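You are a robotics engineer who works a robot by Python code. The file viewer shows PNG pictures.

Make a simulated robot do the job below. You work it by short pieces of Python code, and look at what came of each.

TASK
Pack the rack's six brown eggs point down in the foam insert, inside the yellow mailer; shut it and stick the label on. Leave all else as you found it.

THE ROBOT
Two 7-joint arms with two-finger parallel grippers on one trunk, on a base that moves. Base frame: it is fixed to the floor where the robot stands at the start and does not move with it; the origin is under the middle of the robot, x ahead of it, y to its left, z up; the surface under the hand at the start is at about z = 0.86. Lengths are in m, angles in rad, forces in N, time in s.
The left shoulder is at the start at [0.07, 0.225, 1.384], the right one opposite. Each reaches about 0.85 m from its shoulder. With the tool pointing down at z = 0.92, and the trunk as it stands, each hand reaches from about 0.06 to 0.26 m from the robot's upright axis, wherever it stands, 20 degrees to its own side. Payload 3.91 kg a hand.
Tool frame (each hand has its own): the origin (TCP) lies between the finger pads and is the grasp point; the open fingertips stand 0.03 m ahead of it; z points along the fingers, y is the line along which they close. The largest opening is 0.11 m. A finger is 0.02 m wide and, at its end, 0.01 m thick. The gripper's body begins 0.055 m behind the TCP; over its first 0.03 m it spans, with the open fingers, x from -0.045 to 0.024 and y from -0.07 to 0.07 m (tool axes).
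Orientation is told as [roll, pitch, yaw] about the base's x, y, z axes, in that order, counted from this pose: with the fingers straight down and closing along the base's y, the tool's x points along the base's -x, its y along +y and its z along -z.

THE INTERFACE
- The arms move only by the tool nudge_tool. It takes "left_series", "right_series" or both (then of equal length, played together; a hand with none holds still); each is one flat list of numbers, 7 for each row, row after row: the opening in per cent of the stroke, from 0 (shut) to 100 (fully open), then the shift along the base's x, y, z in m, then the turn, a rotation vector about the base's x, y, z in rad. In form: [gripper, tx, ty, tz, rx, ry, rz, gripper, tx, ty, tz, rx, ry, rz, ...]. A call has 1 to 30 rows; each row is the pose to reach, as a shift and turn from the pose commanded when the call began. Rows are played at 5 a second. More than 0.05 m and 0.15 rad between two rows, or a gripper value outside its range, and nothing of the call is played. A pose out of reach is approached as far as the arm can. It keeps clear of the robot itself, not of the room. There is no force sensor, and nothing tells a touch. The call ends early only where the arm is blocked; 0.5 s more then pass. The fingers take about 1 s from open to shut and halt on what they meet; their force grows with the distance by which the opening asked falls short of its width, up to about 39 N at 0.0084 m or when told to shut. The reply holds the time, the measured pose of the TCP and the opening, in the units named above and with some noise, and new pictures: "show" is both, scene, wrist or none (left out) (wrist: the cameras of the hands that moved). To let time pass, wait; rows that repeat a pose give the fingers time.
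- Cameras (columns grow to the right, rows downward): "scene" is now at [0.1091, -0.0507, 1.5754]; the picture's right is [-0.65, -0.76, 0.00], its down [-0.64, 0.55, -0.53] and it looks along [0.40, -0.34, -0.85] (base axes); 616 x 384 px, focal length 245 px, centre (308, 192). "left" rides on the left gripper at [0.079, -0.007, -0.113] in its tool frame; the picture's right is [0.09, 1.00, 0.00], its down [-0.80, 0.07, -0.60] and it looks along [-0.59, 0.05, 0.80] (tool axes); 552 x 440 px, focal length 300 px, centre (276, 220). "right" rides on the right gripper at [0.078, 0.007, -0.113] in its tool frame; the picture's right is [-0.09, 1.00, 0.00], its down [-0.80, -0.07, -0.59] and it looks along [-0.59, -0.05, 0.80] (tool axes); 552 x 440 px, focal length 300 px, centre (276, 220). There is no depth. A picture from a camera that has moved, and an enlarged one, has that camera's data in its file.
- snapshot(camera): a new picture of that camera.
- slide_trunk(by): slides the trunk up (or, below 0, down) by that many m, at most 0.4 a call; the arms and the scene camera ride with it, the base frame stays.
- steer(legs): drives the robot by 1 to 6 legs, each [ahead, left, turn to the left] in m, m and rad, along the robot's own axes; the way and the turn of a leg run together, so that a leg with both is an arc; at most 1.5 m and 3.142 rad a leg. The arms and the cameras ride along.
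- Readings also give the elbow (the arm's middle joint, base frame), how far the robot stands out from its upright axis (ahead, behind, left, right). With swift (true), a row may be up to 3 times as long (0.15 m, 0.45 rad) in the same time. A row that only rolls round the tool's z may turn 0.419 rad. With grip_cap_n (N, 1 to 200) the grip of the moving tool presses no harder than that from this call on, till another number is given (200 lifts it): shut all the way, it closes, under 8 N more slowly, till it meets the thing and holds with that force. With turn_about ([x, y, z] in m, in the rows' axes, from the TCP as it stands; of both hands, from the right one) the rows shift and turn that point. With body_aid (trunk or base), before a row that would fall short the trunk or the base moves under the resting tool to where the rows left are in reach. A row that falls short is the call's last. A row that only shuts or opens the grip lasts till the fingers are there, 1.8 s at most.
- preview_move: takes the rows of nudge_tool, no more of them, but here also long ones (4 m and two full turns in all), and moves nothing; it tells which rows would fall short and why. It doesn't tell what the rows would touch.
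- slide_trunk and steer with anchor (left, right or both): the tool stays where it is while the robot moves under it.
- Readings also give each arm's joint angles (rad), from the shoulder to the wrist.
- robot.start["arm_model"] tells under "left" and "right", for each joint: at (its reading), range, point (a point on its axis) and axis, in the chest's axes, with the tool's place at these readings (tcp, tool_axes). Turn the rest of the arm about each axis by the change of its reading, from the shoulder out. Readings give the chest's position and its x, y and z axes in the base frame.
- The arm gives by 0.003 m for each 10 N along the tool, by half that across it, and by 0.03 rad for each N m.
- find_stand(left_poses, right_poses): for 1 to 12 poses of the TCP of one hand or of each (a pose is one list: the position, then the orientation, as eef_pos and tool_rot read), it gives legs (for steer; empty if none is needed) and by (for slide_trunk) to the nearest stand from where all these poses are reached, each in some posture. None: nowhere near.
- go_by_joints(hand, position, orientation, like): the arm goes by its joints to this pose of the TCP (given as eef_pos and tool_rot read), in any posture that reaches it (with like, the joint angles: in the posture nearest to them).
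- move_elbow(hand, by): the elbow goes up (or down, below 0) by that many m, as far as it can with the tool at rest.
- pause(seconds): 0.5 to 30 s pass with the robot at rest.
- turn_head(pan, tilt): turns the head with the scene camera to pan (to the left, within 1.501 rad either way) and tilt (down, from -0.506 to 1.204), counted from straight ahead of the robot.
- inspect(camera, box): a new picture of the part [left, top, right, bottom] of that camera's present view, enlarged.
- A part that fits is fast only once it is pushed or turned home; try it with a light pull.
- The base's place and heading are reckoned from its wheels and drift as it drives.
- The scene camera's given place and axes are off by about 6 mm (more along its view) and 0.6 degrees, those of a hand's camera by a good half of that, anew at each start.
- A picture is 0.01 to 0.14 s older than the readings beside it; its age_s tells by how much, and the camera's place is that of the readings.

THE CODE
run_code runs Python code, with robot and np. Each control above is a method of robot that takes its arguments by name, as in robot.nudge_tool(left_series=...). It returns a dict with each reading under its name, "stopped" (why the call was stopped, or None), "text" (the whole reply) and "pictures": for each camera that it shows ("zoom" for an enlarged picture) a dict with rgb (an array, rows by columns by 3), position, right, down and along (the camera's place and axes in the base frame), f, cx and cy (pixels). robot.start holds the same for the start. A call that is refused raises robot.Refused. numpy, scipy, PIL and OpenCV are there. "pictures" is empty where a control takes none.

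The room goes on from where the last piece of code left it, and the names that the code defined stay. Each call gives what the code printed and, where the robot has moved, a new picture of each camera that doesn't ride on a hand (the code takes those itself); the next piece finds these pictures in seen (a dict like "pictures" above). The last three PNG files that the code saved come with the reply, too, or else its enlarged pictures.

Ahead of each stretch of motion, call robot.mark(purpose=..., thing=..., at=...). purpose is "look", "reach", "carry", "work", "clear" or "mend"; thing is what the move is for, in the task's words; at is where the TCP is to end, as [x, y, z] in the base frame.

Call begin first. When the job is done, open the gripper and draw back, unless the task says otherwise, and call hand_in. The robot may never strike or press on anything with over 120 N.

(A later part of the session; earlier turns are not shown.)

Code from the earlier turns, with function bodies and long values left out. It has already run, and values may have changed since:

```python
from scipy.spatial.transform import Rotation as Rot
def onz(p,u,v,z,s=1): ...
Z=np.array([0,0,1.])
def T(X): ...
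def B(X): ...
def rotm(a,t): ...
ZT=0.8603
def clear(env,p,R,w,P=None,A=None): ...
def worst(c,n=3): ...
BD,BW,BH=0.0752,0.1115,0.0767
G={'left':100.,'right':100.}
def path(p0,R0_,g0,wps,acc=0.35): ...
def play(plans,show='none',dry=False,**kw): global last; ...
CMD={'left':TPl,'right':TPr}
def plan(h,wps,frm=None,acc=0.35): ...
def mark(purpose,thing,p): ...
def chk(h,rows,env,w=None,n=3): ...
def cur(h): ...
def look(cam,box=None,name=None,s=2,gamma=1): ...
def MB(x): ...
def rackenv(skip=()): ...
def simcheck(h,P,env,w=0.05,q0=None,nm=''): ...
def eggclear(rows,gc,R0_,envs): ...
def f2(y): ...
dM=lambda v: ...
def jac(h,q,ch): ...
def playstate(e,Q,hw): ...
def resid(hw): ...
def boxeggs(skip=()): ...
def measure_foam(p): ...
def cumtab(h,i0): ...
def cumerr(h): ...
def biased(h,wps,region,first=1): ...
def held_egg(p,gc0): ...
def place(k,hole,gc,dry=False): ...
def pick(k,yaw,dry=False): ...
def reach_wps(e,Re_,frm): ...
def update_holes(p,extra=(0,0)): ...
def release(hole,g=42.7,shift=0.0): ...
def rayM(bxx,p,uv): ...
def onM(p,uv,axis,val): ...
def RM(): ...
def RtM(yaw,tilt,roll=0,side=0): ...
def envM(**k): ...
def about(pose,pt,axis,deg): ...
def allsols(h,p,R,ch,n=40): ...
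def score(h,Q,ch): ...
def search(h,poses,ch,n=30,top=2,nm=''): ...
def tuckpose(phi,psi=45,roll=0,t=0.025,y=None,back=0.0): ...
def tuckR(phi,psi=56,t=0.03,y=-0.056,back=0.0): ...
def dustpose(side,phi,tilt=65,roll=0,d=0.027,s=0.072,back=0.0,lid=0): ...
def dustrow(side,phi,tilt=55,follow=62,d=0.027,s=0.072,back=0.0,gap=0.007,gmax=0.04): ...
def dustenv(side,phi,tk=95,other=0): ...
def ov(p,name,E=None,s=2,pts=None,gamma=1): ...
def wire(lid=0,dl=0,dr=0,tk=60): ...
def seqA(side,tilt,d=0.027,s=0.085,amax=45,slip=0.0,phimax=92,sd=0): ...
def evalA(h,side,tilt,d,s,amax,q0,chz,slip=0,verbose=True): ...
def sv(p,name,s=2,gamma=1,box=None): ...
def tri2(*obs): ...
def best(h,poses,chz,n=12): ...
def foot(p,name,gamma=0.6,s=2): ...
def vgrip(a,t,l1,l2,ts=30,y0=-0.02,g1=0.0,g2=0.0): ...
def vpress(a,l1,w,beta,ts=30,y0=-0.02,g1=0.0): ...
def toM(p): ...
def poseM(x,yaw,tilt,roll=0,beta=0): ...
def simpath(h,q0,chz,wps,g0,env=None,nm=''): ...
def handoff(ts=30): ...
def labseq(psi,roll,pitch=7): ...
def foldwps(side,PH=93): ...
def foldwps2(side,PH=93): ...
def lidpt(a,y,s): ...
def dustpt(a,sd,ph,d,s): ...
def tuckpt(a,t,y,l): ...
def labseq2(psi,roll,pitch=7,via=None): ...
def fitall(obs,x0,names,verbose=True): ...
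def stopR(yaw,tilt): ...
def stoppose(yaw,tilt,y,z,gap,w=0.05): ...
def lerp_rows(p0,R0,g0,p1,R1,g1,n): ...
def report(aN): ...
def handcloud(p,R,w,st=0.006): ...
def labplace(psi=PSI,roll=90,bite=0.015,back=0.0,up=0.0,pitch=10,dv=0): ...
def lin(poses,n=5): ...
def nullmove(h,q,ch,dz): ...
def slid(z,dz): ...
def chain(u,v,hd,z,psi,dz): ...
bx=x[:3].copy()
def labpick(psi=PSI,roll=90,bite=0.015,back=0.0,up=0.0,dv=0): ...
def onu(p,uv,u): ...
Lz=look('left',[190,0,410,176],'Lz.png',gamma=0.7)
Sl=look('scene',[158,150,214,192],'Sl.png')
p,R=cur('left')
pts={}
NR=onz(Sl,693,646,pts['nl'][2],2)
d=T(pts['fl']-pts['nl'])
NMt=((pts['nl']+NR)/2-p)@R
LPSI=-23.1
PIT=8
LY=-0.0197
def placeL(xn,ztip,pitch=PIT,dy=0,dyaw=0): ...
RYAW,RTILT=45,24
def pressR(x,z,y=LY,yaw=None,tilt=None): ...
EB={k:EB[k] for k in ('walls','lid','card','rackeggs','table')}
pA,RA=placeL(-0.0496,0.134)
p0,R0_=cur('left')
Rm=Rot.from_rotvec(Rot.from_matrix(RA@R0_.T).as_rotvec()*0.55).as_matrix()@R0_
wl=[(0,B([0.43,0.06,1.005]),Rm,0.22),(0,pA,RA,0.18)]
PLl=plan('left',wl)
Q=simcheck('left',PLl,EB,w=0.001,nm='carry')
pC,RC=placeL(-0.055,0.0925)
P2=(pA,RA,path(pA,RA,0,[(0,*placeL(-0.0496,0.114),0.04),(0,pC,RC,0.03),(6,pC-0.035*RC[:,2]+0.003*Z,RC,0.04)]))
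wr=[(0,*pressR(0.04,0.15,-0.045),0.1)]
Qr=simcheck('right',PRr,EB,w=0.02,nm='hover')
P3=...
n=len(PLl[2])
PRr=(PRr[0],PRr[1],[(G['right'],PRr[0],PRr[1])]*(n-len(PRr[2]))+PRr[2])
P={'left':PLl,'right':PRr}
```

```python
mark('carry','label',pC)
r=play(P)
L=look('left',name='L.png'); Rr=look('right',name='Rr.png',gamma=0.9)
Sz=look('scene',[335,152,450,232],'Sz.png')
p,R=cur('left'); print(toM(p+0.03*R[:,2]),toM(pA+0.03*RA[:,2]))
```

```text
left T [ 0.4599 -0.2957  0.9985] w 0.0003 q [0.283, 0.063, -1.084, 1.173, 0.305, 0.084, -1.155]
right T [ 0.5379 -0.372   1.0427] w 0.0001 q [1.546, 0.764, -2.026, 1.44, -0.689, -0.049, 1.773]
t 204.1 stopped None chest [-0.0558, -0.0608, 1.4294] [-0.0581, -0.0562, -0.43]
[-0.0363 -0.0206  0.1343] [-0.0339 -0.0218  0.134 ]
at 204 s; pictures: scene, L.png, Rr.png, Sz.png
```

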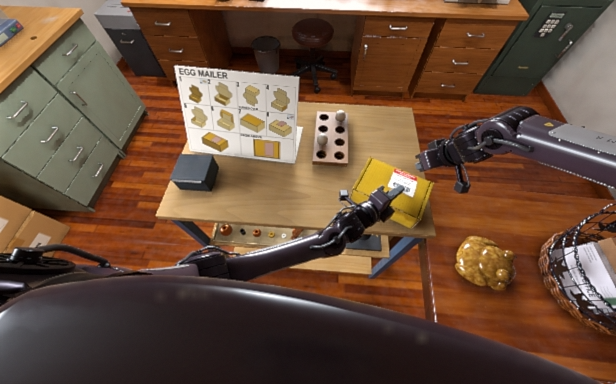

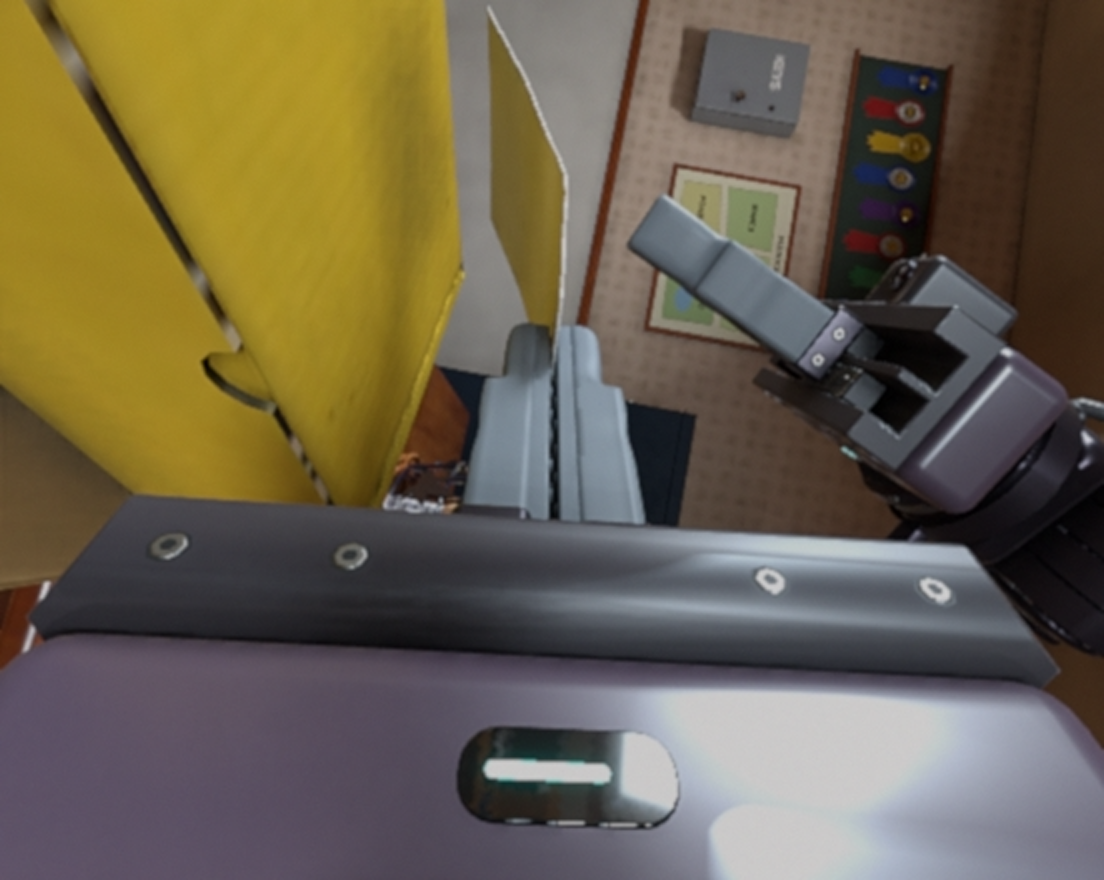

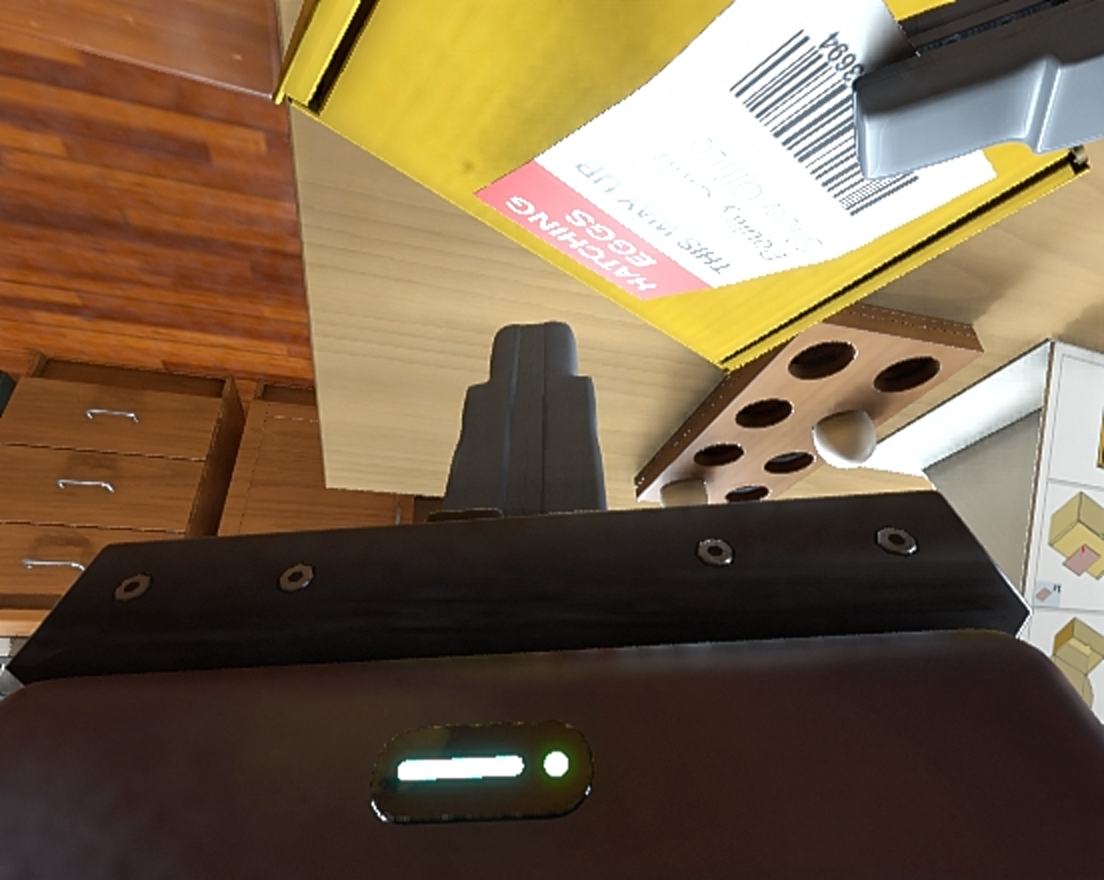

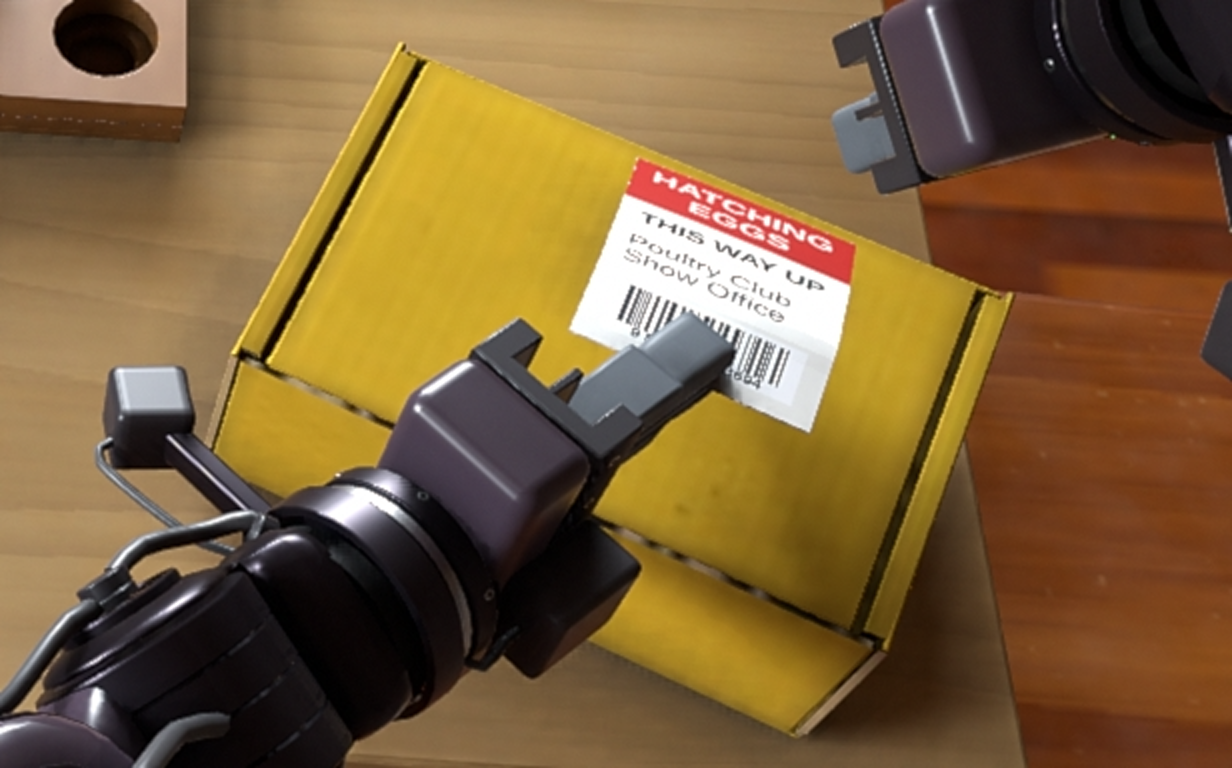

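```python
obs=[(Sz,(231,353),(-BD,BW,0.078)),(Sz,(888,652),(-BD,-BW,0.078)),(Sz,(801,736),(-BD,-BW,0)),(Sz,(400,43),(BD,BW,0.078)),(Sz,(1015,293),(BD,-BW,0.078)),
     (Rr,(274,102),(BD,-BW,0.078)),(Rr,(727,373),(BD,BW,0.078)),(Rr,(1090,170),(-BD,BW,0.078))]
x=fitall(obs,np.r_[bx,91],['a']); print(bx); bx=x[:3].copy()
for nm,ob in (('fl',((Sz,(638,157)),(Rr,(644,298)),(L,(489,7)))),('fr',((Sz,(855,246)),(Rr,(474,194)),(L,(491,217)))),('nl',((Sz,(569,328)),(Rr,(997,177))))):
    X,e=tri2(*ob); pts[nm]=toM(X); print(nm,toM(X),e)
print('nr',onM(Sz,(811,432),2,pts['nl'][2]))
d=pts['fl']-pts['fr']; print('yaw err',np.degrees(np.arctan2(-d[0],d[1])))
p,R=cur('left'); print('tip',toM(p+0.03*R[:,2]),'near mid',toM(p+R@NMt))
print('lid top via left cam: front edge',onM(L,(150,180),0,-0.074),'rear',onM(L,(455,150),0,0.075))
```

```text
[  0.5225  -0.3139 -24.2282] {'a': 91.0} res [ 1.6 -1.1  0.1 -2.2 -0.9  0.4  1.5 -1.2 -0.  -0.9  0.  -1.3 -0.   0.6  2.2 -0.3]
[  0.5216  -0.3136 -24.0802]
fl [0.0515 0.0199 0.0968] [0.0005, 0.0004, 0.0004]
fr [ 0.0535 -0.0555  0.0958] [0.0012, 0.0005, 0.0009]
nl [-0.0528  0.0186  0.1356] [0.0007, 0.0007]
nr [-0.0533 -0.0584  0.1356]
yaw err 1.5194256678172544
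tip [-0.0372 -0.0208  0.1343] near mid [-0.053  -0.0187  0.1366]
lid top via left cam: front edge [-0.074   0.0484  0.0786] rear [ 0.075  -0.0437  0.0771]
at 204 s; pictures: none, as the robot has not moved
```

```python
pB,RB=placeL(-0.0488,0.1168,dyaw=-1.0); pC,RC=placeL(-0.055,0.0935,dyaw=-1.0)
wl=[(0,*placeL(-0.049,0.123,dyaw=-0.9),0.035),(0,pB,RB,0.03),(0,pC,RC,0.03)]
PLl=plan('left',wl); n=len(PLl[2])
PRr=plan('right',[(0,*pressR(0.038,0.108,LY-0.006),0.05)]); print(n,len(PRr[2]))
P={'left':PLl,'right':PRr}
if play(P,dry=True):
    r=play(P)
    L=look('left',name='L.png'); Rr=look('right',name='Rr.png',gamma=0.9)
    Sz=look('scene',[335,152,450,232])
    E=wire(91,89,89,90)[:1]+[([(0.057,0.0184,0.079),(0.057,-0.0578,0.079),(-0.057,-0.0578,0.077),(-0.057,0.0184,0.077),(0.057,0.0184,0.079)],(0,0,255))]
    ov(Sz,'Sz.png',E)
    p,R=cur('left'); print('tip',toM(p+0.03*R[:,2]),'near mid',toM(p+R@NMt))
```

```text
7 5
7 rows: every row is in reach
left T [ 0.4571 -0.2958  0.9553] w 0.0003 q [0.297, -0.005, -1.086, 0.965, 0.304, 0.237, -1.134]
right T [ 0.5419 -0.3549  0.9976] w 0.0001 q [1.44, 0.681, -2.019, 1.34, -0.62, -0.072, 1.763]
t 205.8 stopped None chest [-0.056, -0.061, 1.4294] [-0.0581, -0.0562, -0.43]
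tip [-0.0399 -0.0225  0.0914] near mid [-0.0556 -0.0202  0.0935]
at 206 s; pictures: scene, L.png, Rr.png, Sz.png
```

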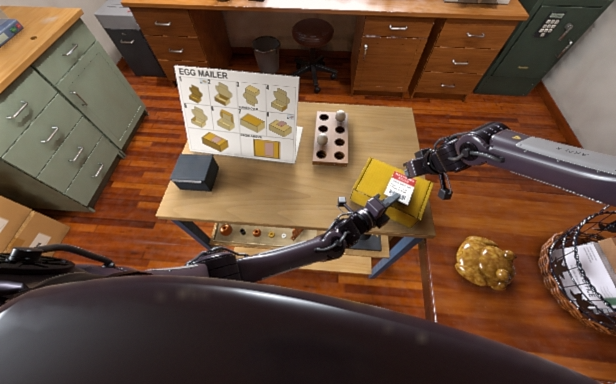

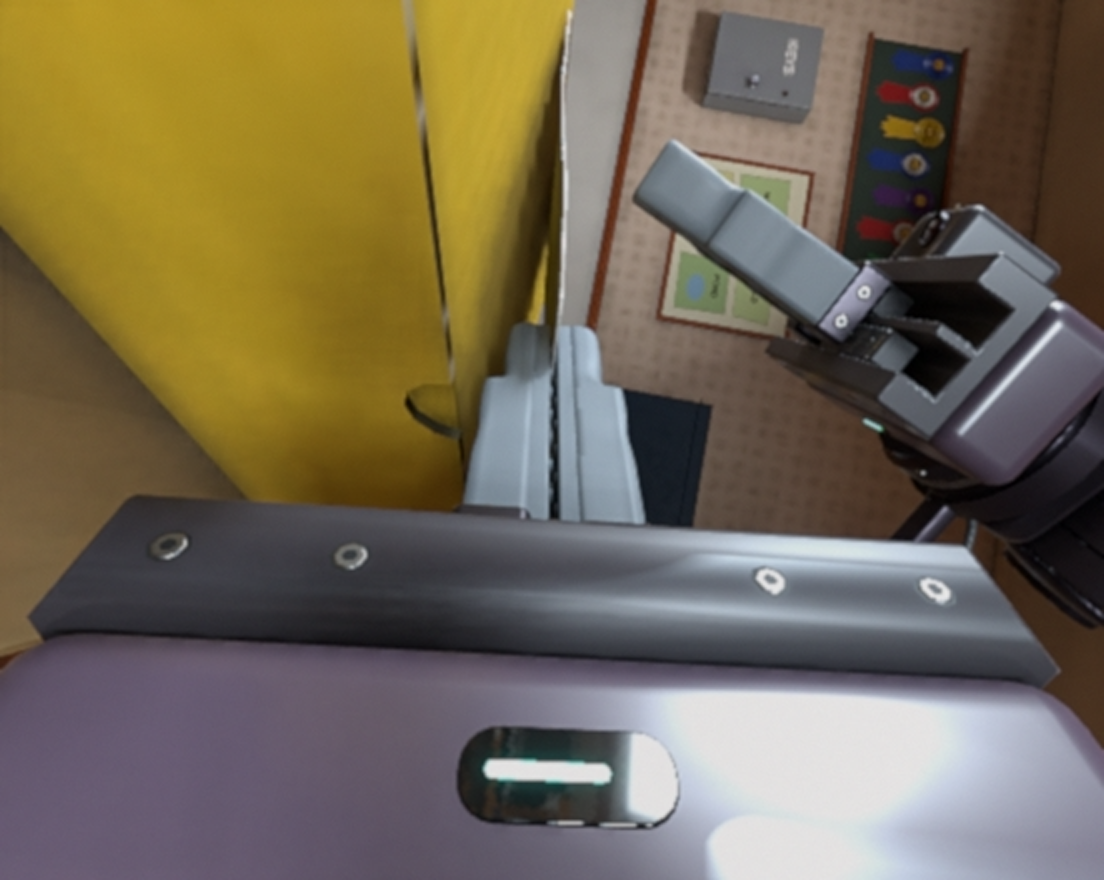

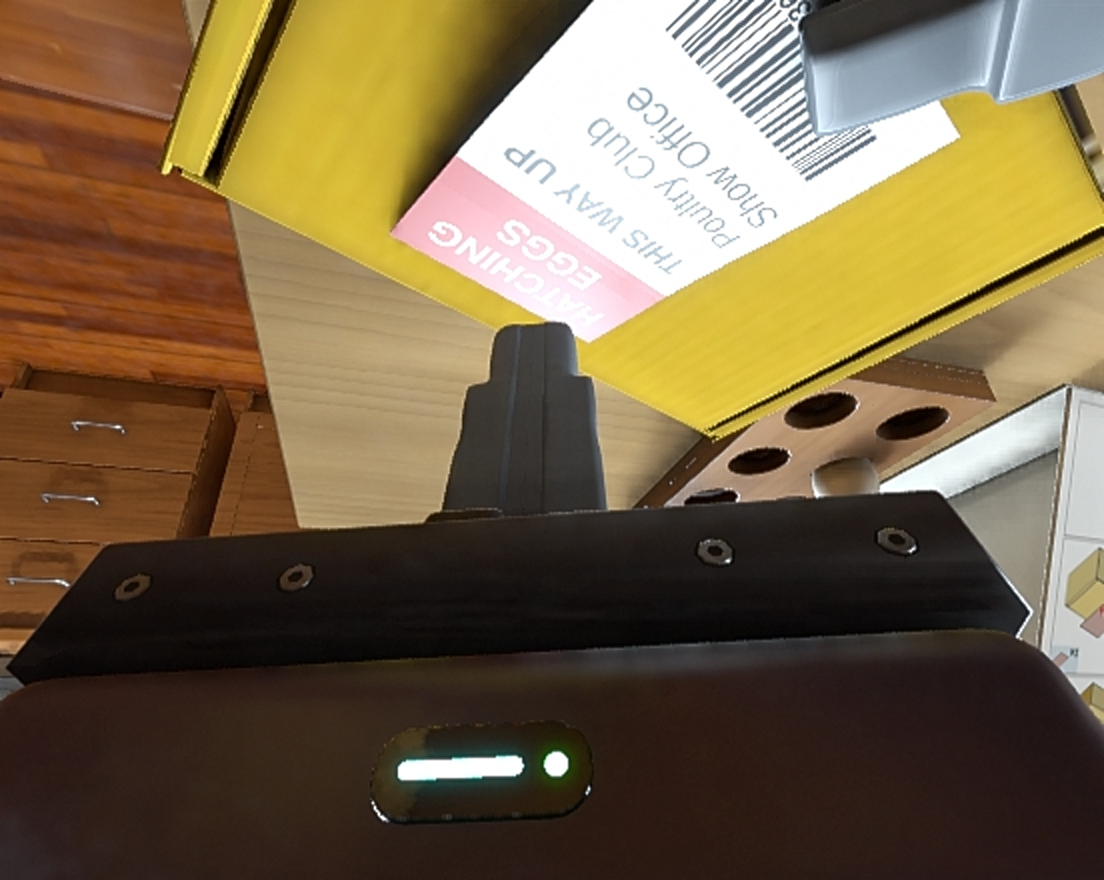

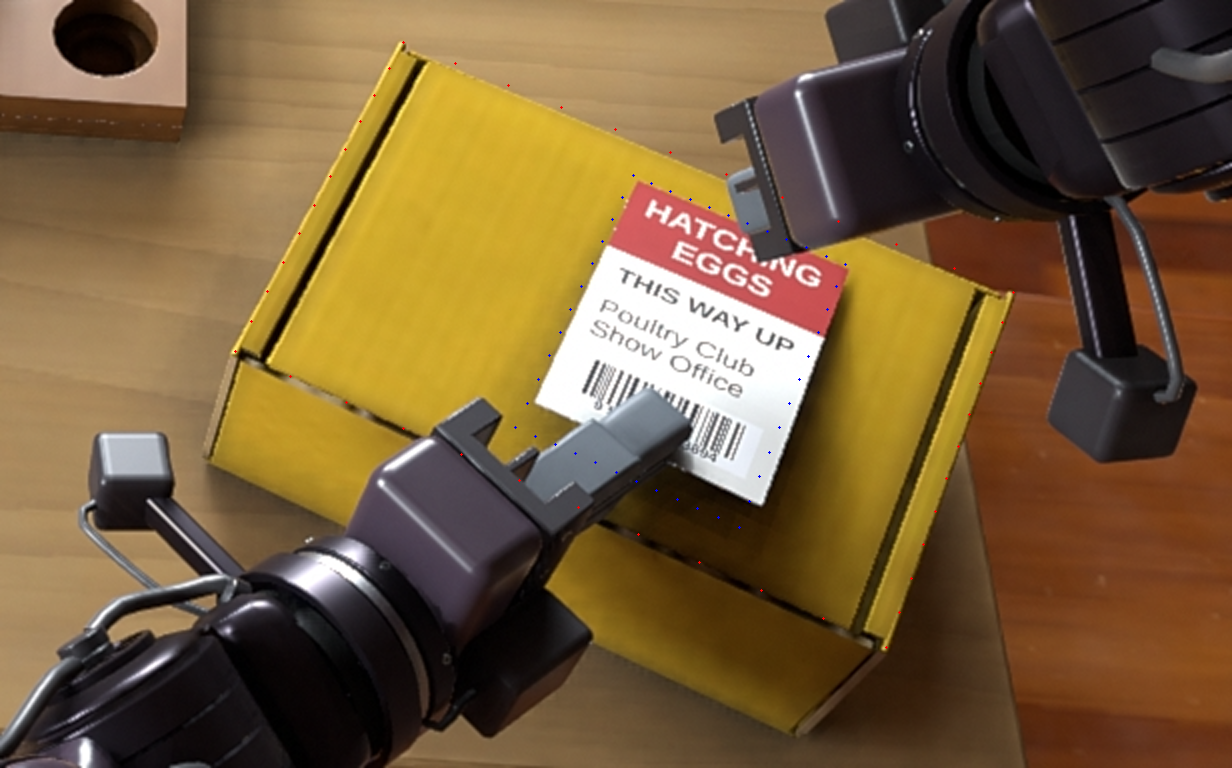

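```python
print('far corners',onM(Rr,(391,235),2,0.079),onM(Rr,(588,341),2,0.079),onM(Sz,(639,181),2,0.079),onM(Sz,(848,268),2,0.079))
def tipR(): p,R=cur('right'); return toM(p+R@np.array([0.009,0,0.03]))
print(tipR())
w=[(0,*pressR(0.038,0.086),0.05),(0,*pressR(0.038,0.0765),0.015)]
P={'right':plan('right',w)}
mark('work','label',w[-1][1])
r=play(P); print(tipR())
L=look('left',name='L.png'); Rr=look('right',name='Rr.png',gamma=1.0)
Lz=look('left',[180,0,380,160],'Lz.png')
```

```text
far corners [ 0.0567 -0.0598  0.079 ] [0.0568 0.0135 0.079 ] [0.0558 0.0156 0.079 ] [ 0.0557 -0.0591  0.079 ]
[ 0.0374 -0.0267  0.1062]
left T [ 0.4574 -0.2957  0.9548] w 0.0003 q [0.297, -0.007, -1.086, 0.96, 0.304, 0.237, -1.133]
right T [ 0.5459 -0.3483  0.9697] w 0.0001 q [1.382, 0.621, -2.039, 1.255, -0.56, -0.052, 1.759]
t 207.4 stopped None chest [-0.0561, -0.0607, 1.4295] [-0.0581, -0.0562, -0.43]
[ 0.0381 -0.0188  0.0783]
at 207 s; pictures: scene, L.png, Rr.png, Lz.png
```

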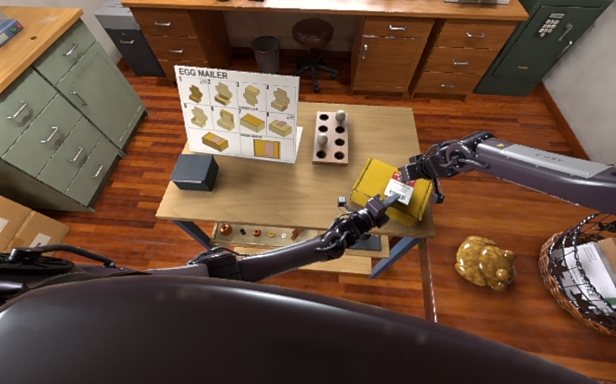

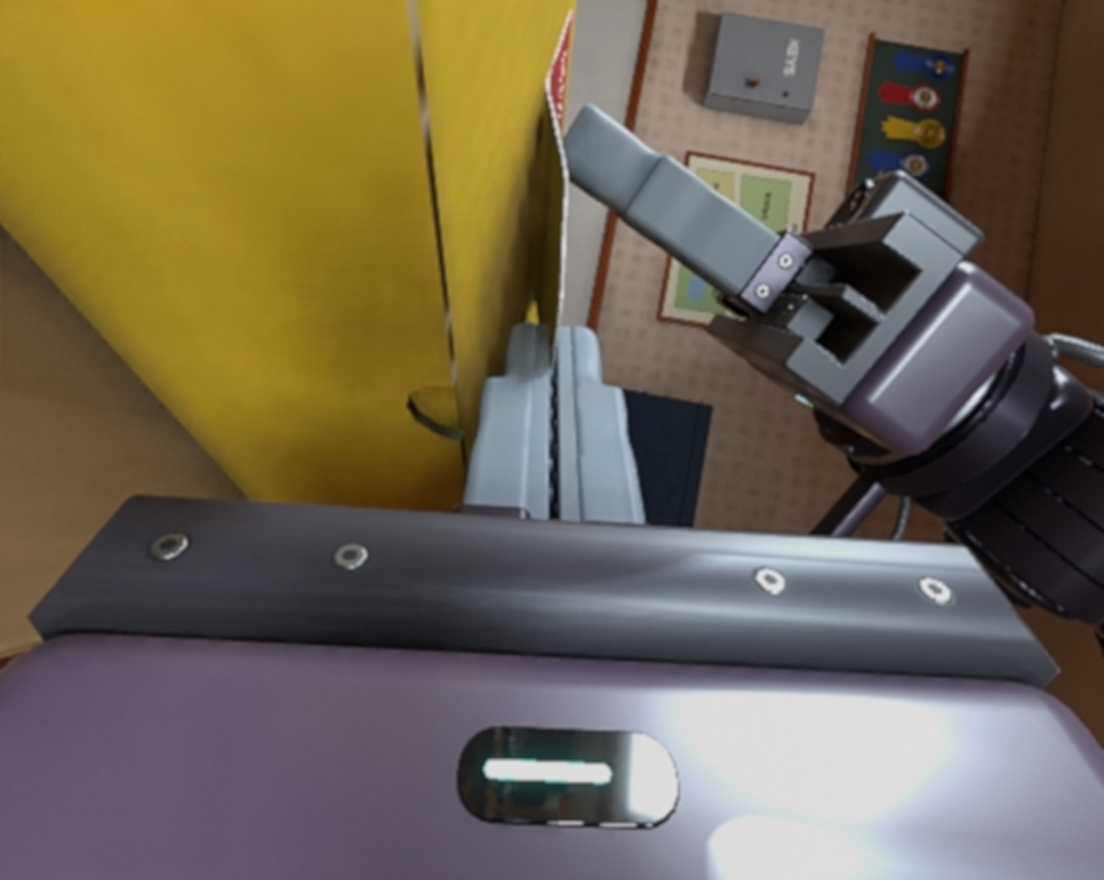

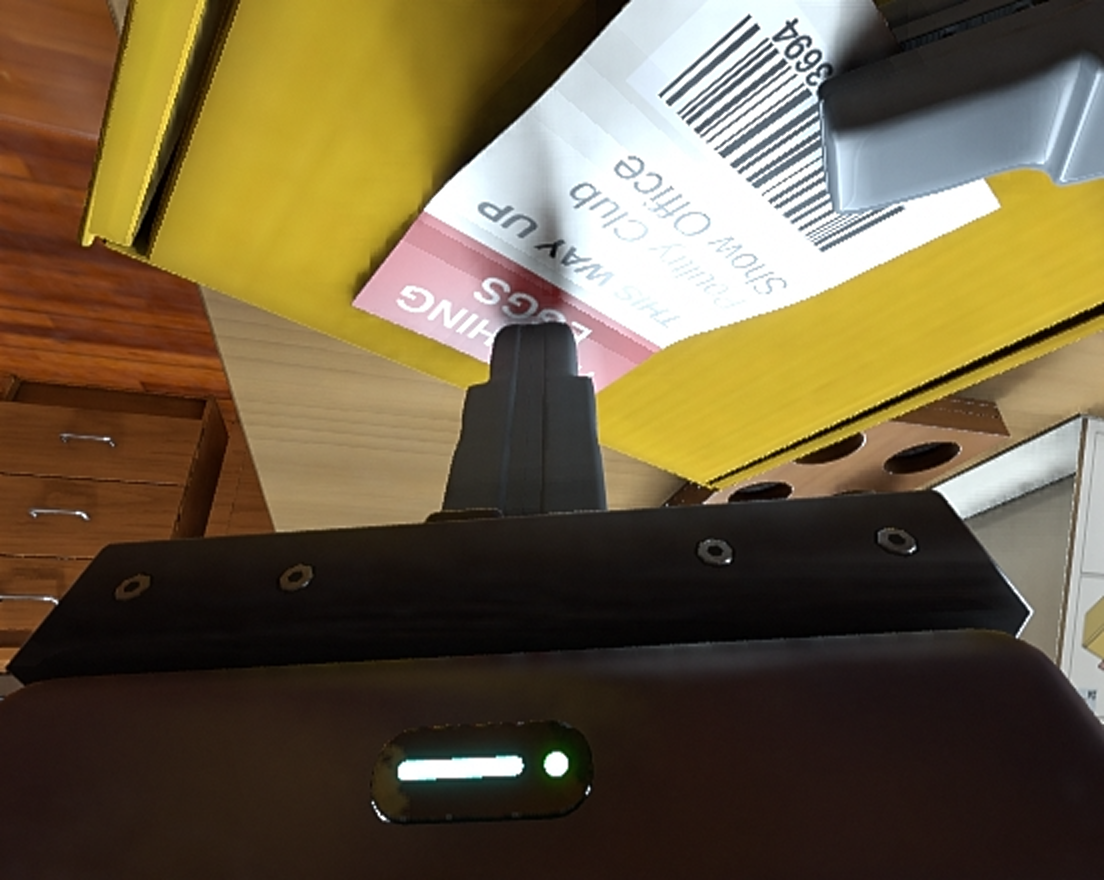

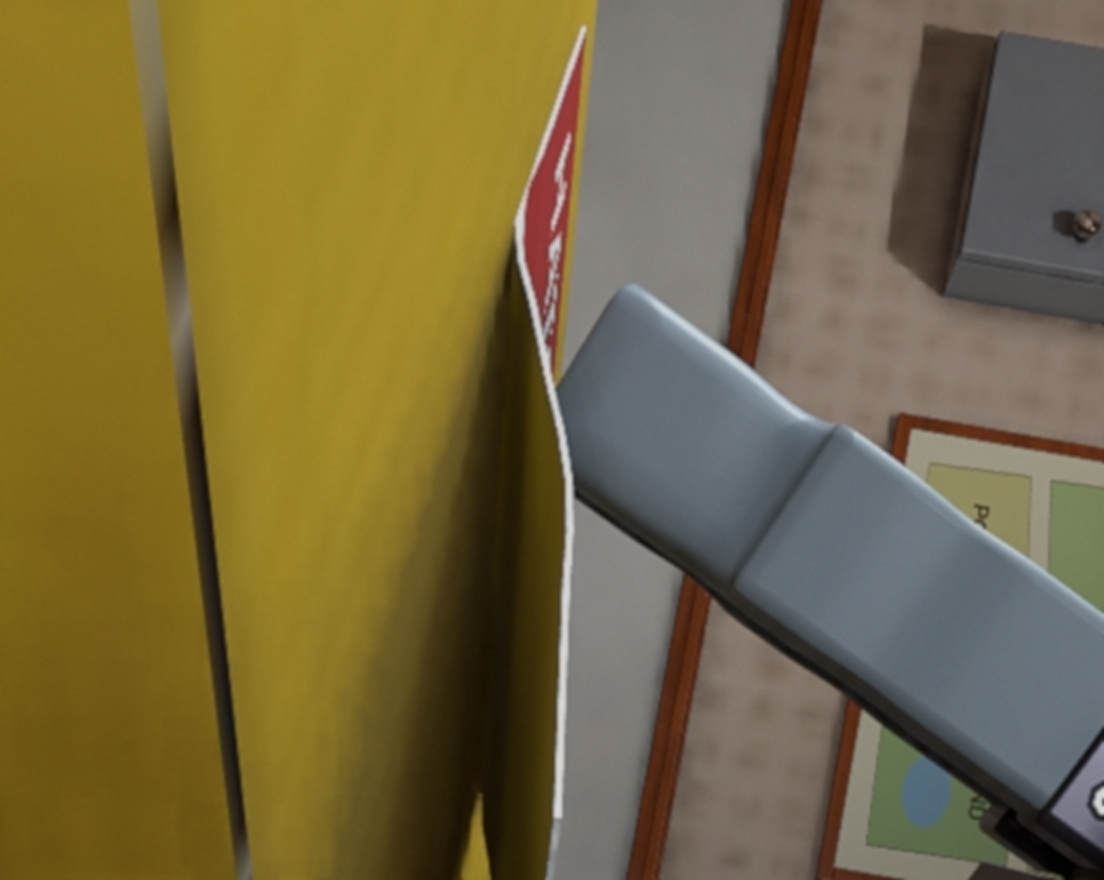

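```python
p,R=CMD['left']; p1=p+dM([0.0018,0,0.0055])
w=[(7,p1-0.032*R[:,2],R,0.05),(30,p1-0.05*R[:,2]+dM([-0.012,0.075,0.018]),rotm(Z,np.radians(-6))@R,0.15)]
rows=[(7,p1,R)]*3+path(p1,R,7,w)
P={'left':(p,R,rows)}; Q=simcheck('left',P['left'],None); chk('left',rows,{k:EB[k] for k in ('walls','lid','table','rackeggs')},n=3)
if play(P,dry=True):
    mark('clear','label',w[-1][1])
    r=play({'left':(p,R,rows[:2])}); print('opened',r['left_gripper_width'])
    if r['left_gripper_width']>0.004:
        r=play({'left':(p1,R,rows[3:])})
    L=look('left',name='L.png'); Rr=look('right',name='Rr.png',gamma=1.0)
    Sz=look('scene',[335,152,450,232]); ov(Sz,'Sz.png',E); print(tipR())
```

```text
j2 0.40 j2min 0.00 body 0.040 dq 0.10 sw 46 q [ 0.23  0.42 -1.07  1.4   0.18  0.21 -1.05]
   cam self 0.098 rows 11
[('walls/fin-', 0.0058, 3), ('lid/fin-', 0.0059, 0), ('lid/tip-', 0.009, 0)]
11 rows: every row is in reach
left T [ 0.4589 -0.2963  0.9608] w 0.007 q [0.3, -0.002, -1.084, 0.979, 0.3, 0.22, -1.134]
right T [ 0.5459 -0.3483  0.9697] w 0.0001 q [1.382, 0.621, -2.039, 1.253, -0.559, -0.052, 1.759]
t 208.2 stopped None chest [-0.0562, -0.0605, 1.4295] [-0.0581, -0.0562, -0.43]
opened 0.007
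left T [ 0.4467 -0.1869  0.9855] w 0.033 q [0.236, 0.412, -1.066, 1.396, 0.169, 0.215, -1.045]
right T [ 0.5457 -0.3482  0.9695] w 0.0001 q [1.382, 0.621, -2.039, 1.253, -0.56, -0.051, 1.759]
t 210.9 stopped None chest [-0.056, -0.0612, 1.4293] [-0.0581, -0.0562, -0.43]
[ 0.0377 -0.0188  0.0781]
at 211 s; pictures: scene, L.png, Rr.png, Sz.png
```

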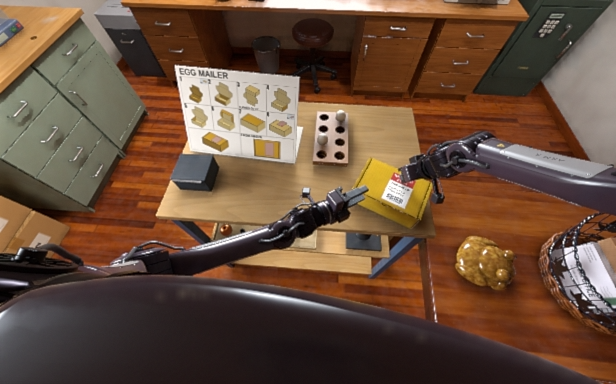

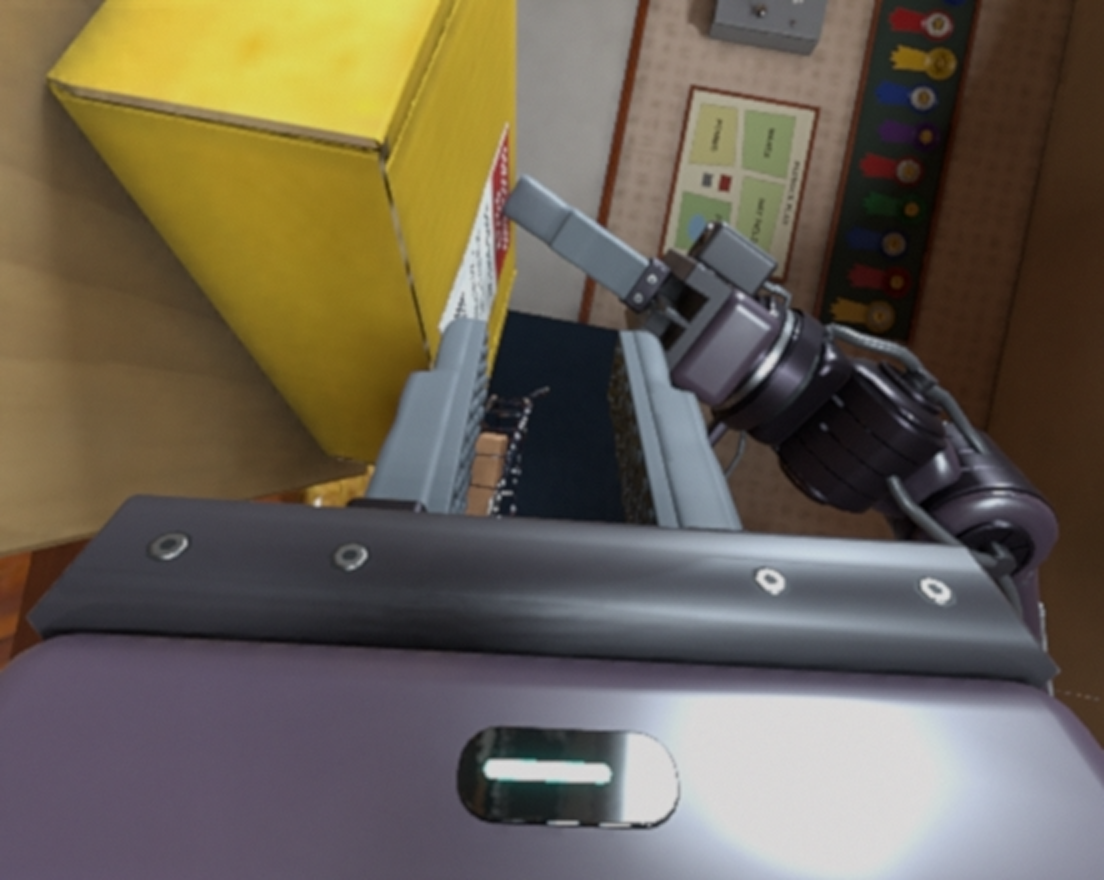

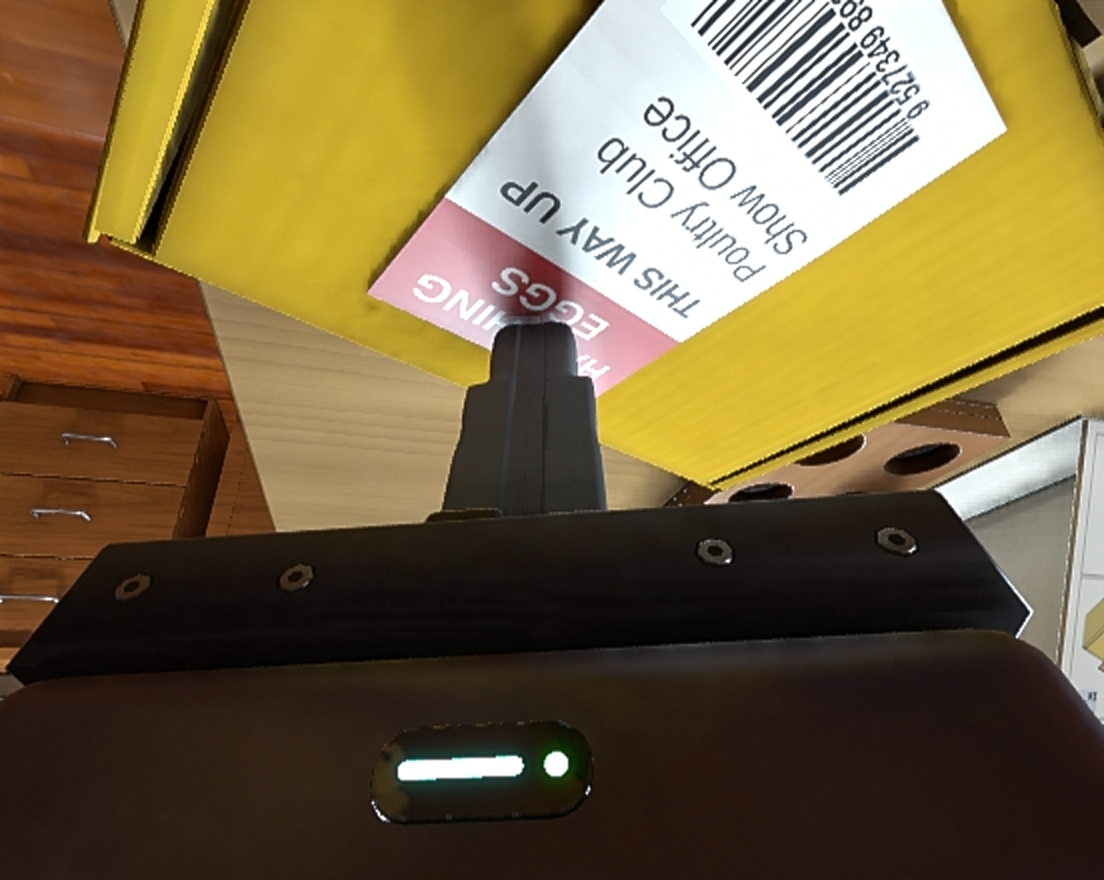

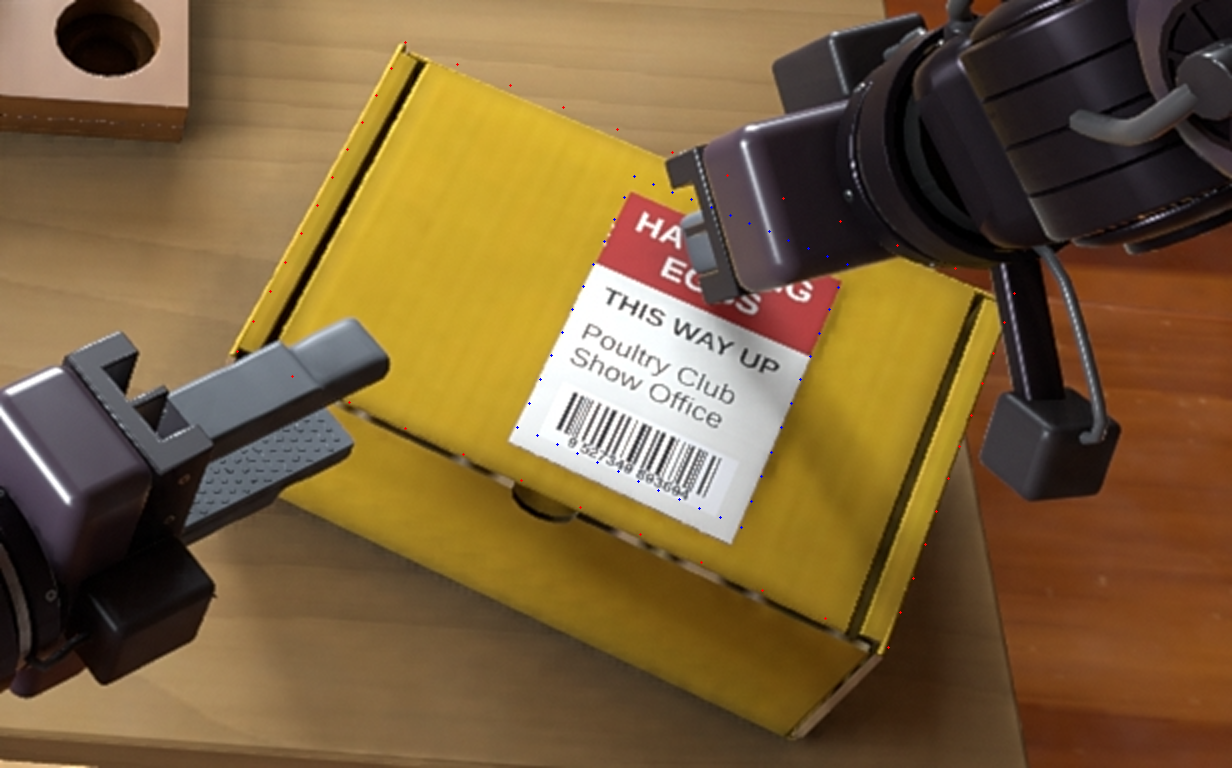

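```python
obs=[(Sz,(229,354),(-BD,BW,0.078)),(Sz,(883,656),(-BD,-BW,0.078)),(Sz,(797,739),(-BD,-BW,0)),(Sz,(402,44),(BD,BW,0.078)),
     (Rr,(89,241),(BD,-BW,0.078)),(Rr,(715,491),(BD,BW,0.078)),(L,(386,148),(-BD,BW,0.078)),(L,(47,78),(-BD,BW,0))]
x=fitall(obs,np.r_[bx,91],['a']); print(bx); bx=x[:3].copy()
print('scene',[onM(Sz,uv,2,z) for uv,z in (((631,192),0.079),((841,283),0.079),((733,543),0.077),((509,441),0.077))])
print('right',onM(Rr,(367,292),2,0.079),onM(Rr,(1008,130),2,0.077))
X,e=tri2((Sz,(509,441)),(Rr,(1008,130))); print('nl',toM(X),e); X,e=tri2((Sz,(631,192)),(L,(507,123))); print('fl',toM(X),e); X,e=tri2((Sz,(841,283)),(Rr,(367,292))); print('fr',toM(X),e)
Lz=look('left',[210,55,302,128],'Lz.png'); Lz2=look('left',[160,30,252,103],'Lz2.png')
Rz2=look('right',[220,125,312,198],'Rz2.png')
```

```text
[  0.5216  -0.3128 -24.3617] {'a': 91.0} res [ 1.9 -1.1  1.  -2.7 -0.3  0.2  0.5 -0.9 -2.6 -0.8  1.6  1.2 -1.3 -0.9 -4.2  1.1]
[  0.5225  -0.3139 -24.2282]
scene [array([0.0511, 0.0167, 0.079 ]), array([ 0.0499, -0.0587,  0.079 ]), array([-0.0624, -0.0582,  0.077 ]), array([-0.0622,  0.0182,  0.077 ])]
right [ 0.0527 -0.0585  0.079 ] [-0.0589  0.0177  0.077 ]
nl [-0.0597  0.0188  0.0749] [0.001, 0.001]
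fl [0.0529 0.0169 0.0771] [0.0001, 0.0001]
fr [ 0.0507 -0.0588  0.0796] [0.001, 0.001]
at 211 s; pictures: Lz.png, Lz2.png, Rz2.png
```

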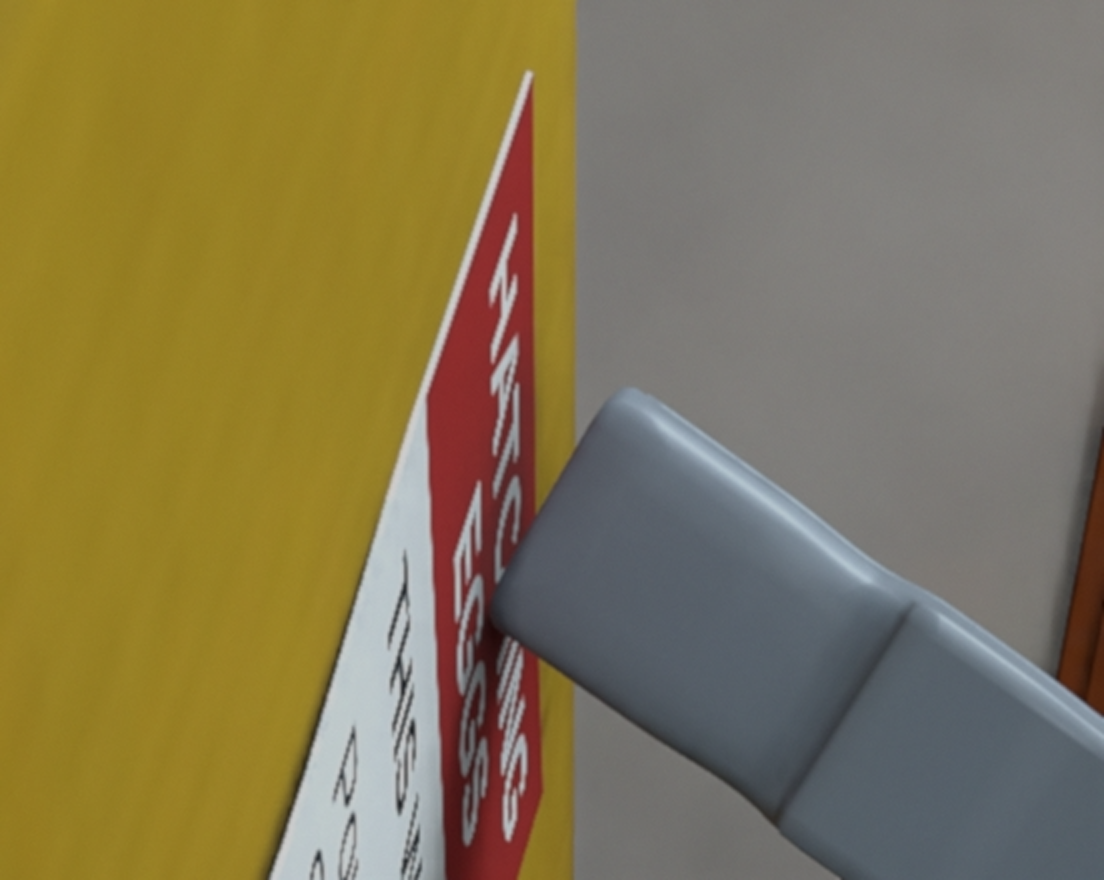

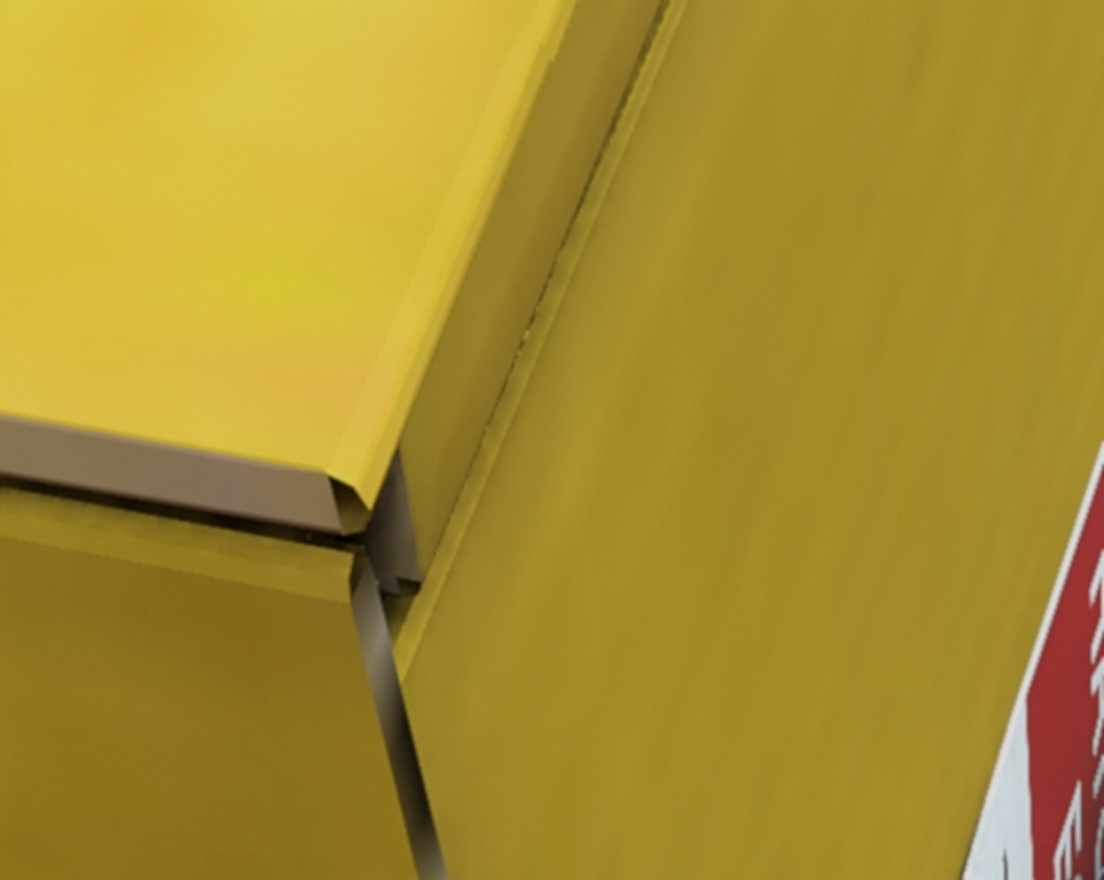

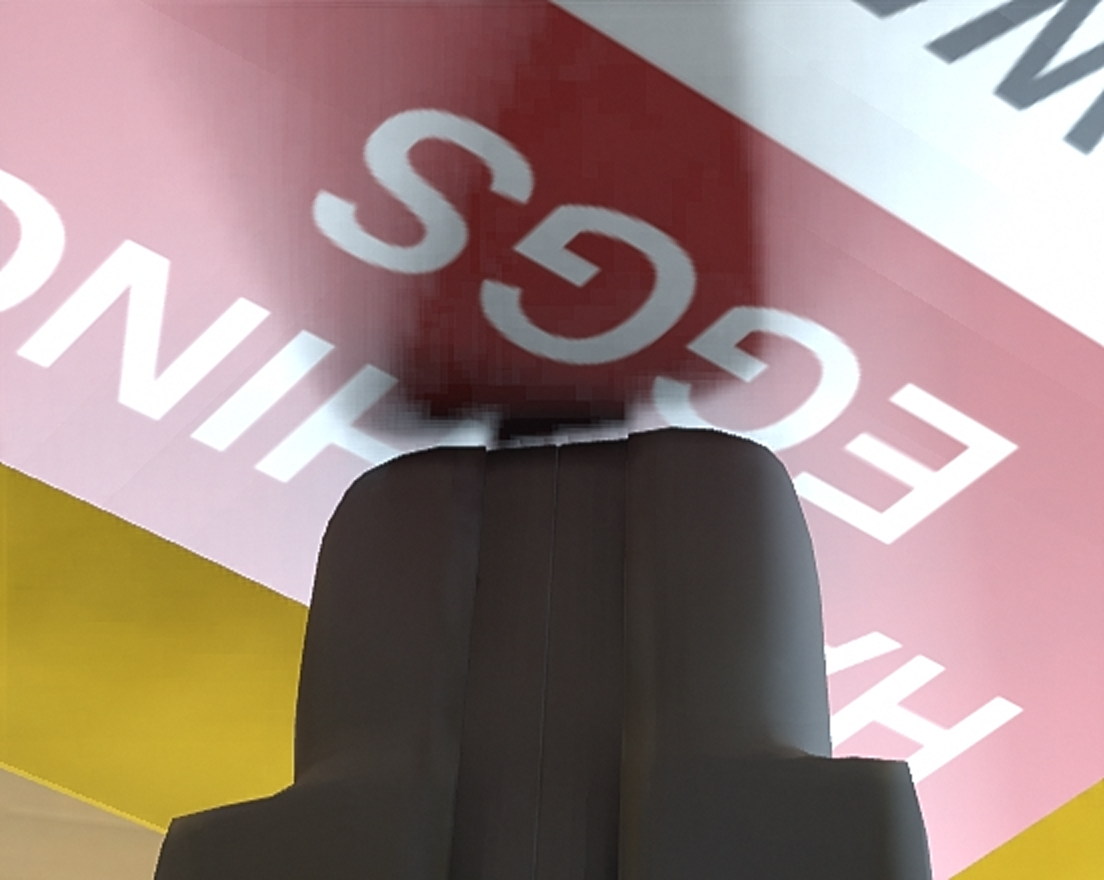

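```python
p,R=CMD['right']
rows=[(0,p+dM([0.001,0,-0.0012]),R),(0,p+dM([0.003,0,-0.0018]),R),(0,p+dM([0.0045,0,-0.003]),R),(0,p+dM([0.005,0,-0.0045]),R)]
mark('work','label',rows[-1][1])
r=play({'right':(p,R,rows)}); print(tipR())
Lz=look('left',[210,55,302,128],'Lz.png'); Lz2=look('left',[160,30,252,103],'Lz2.png')
Sz=look('scene',[335,152,450,232]); ov(Sz,'Sz.png',E)
```

```text
left T [ 0.4465 -0.1852  0.9856] w 0.033 q [0.237, 0.41, -1.066, 1.395, 0.168, 0.213, -1.044]
right T [ 0.5477 -0.3501  0.9694] w 0.0001 q [1.375, 0.607, -2.035, 1.22, -0.56, -0.033, 1.749]
t 212.0 stopped None chest [-0.0583, -0.0605, 1.4304] [-0.0581, -0.0562, -0.43]
[ 0.0418 -0.0202  0.078 ]
at 212 s; pictures: scene, Lz.png, Lz2.png, Sz.png
```

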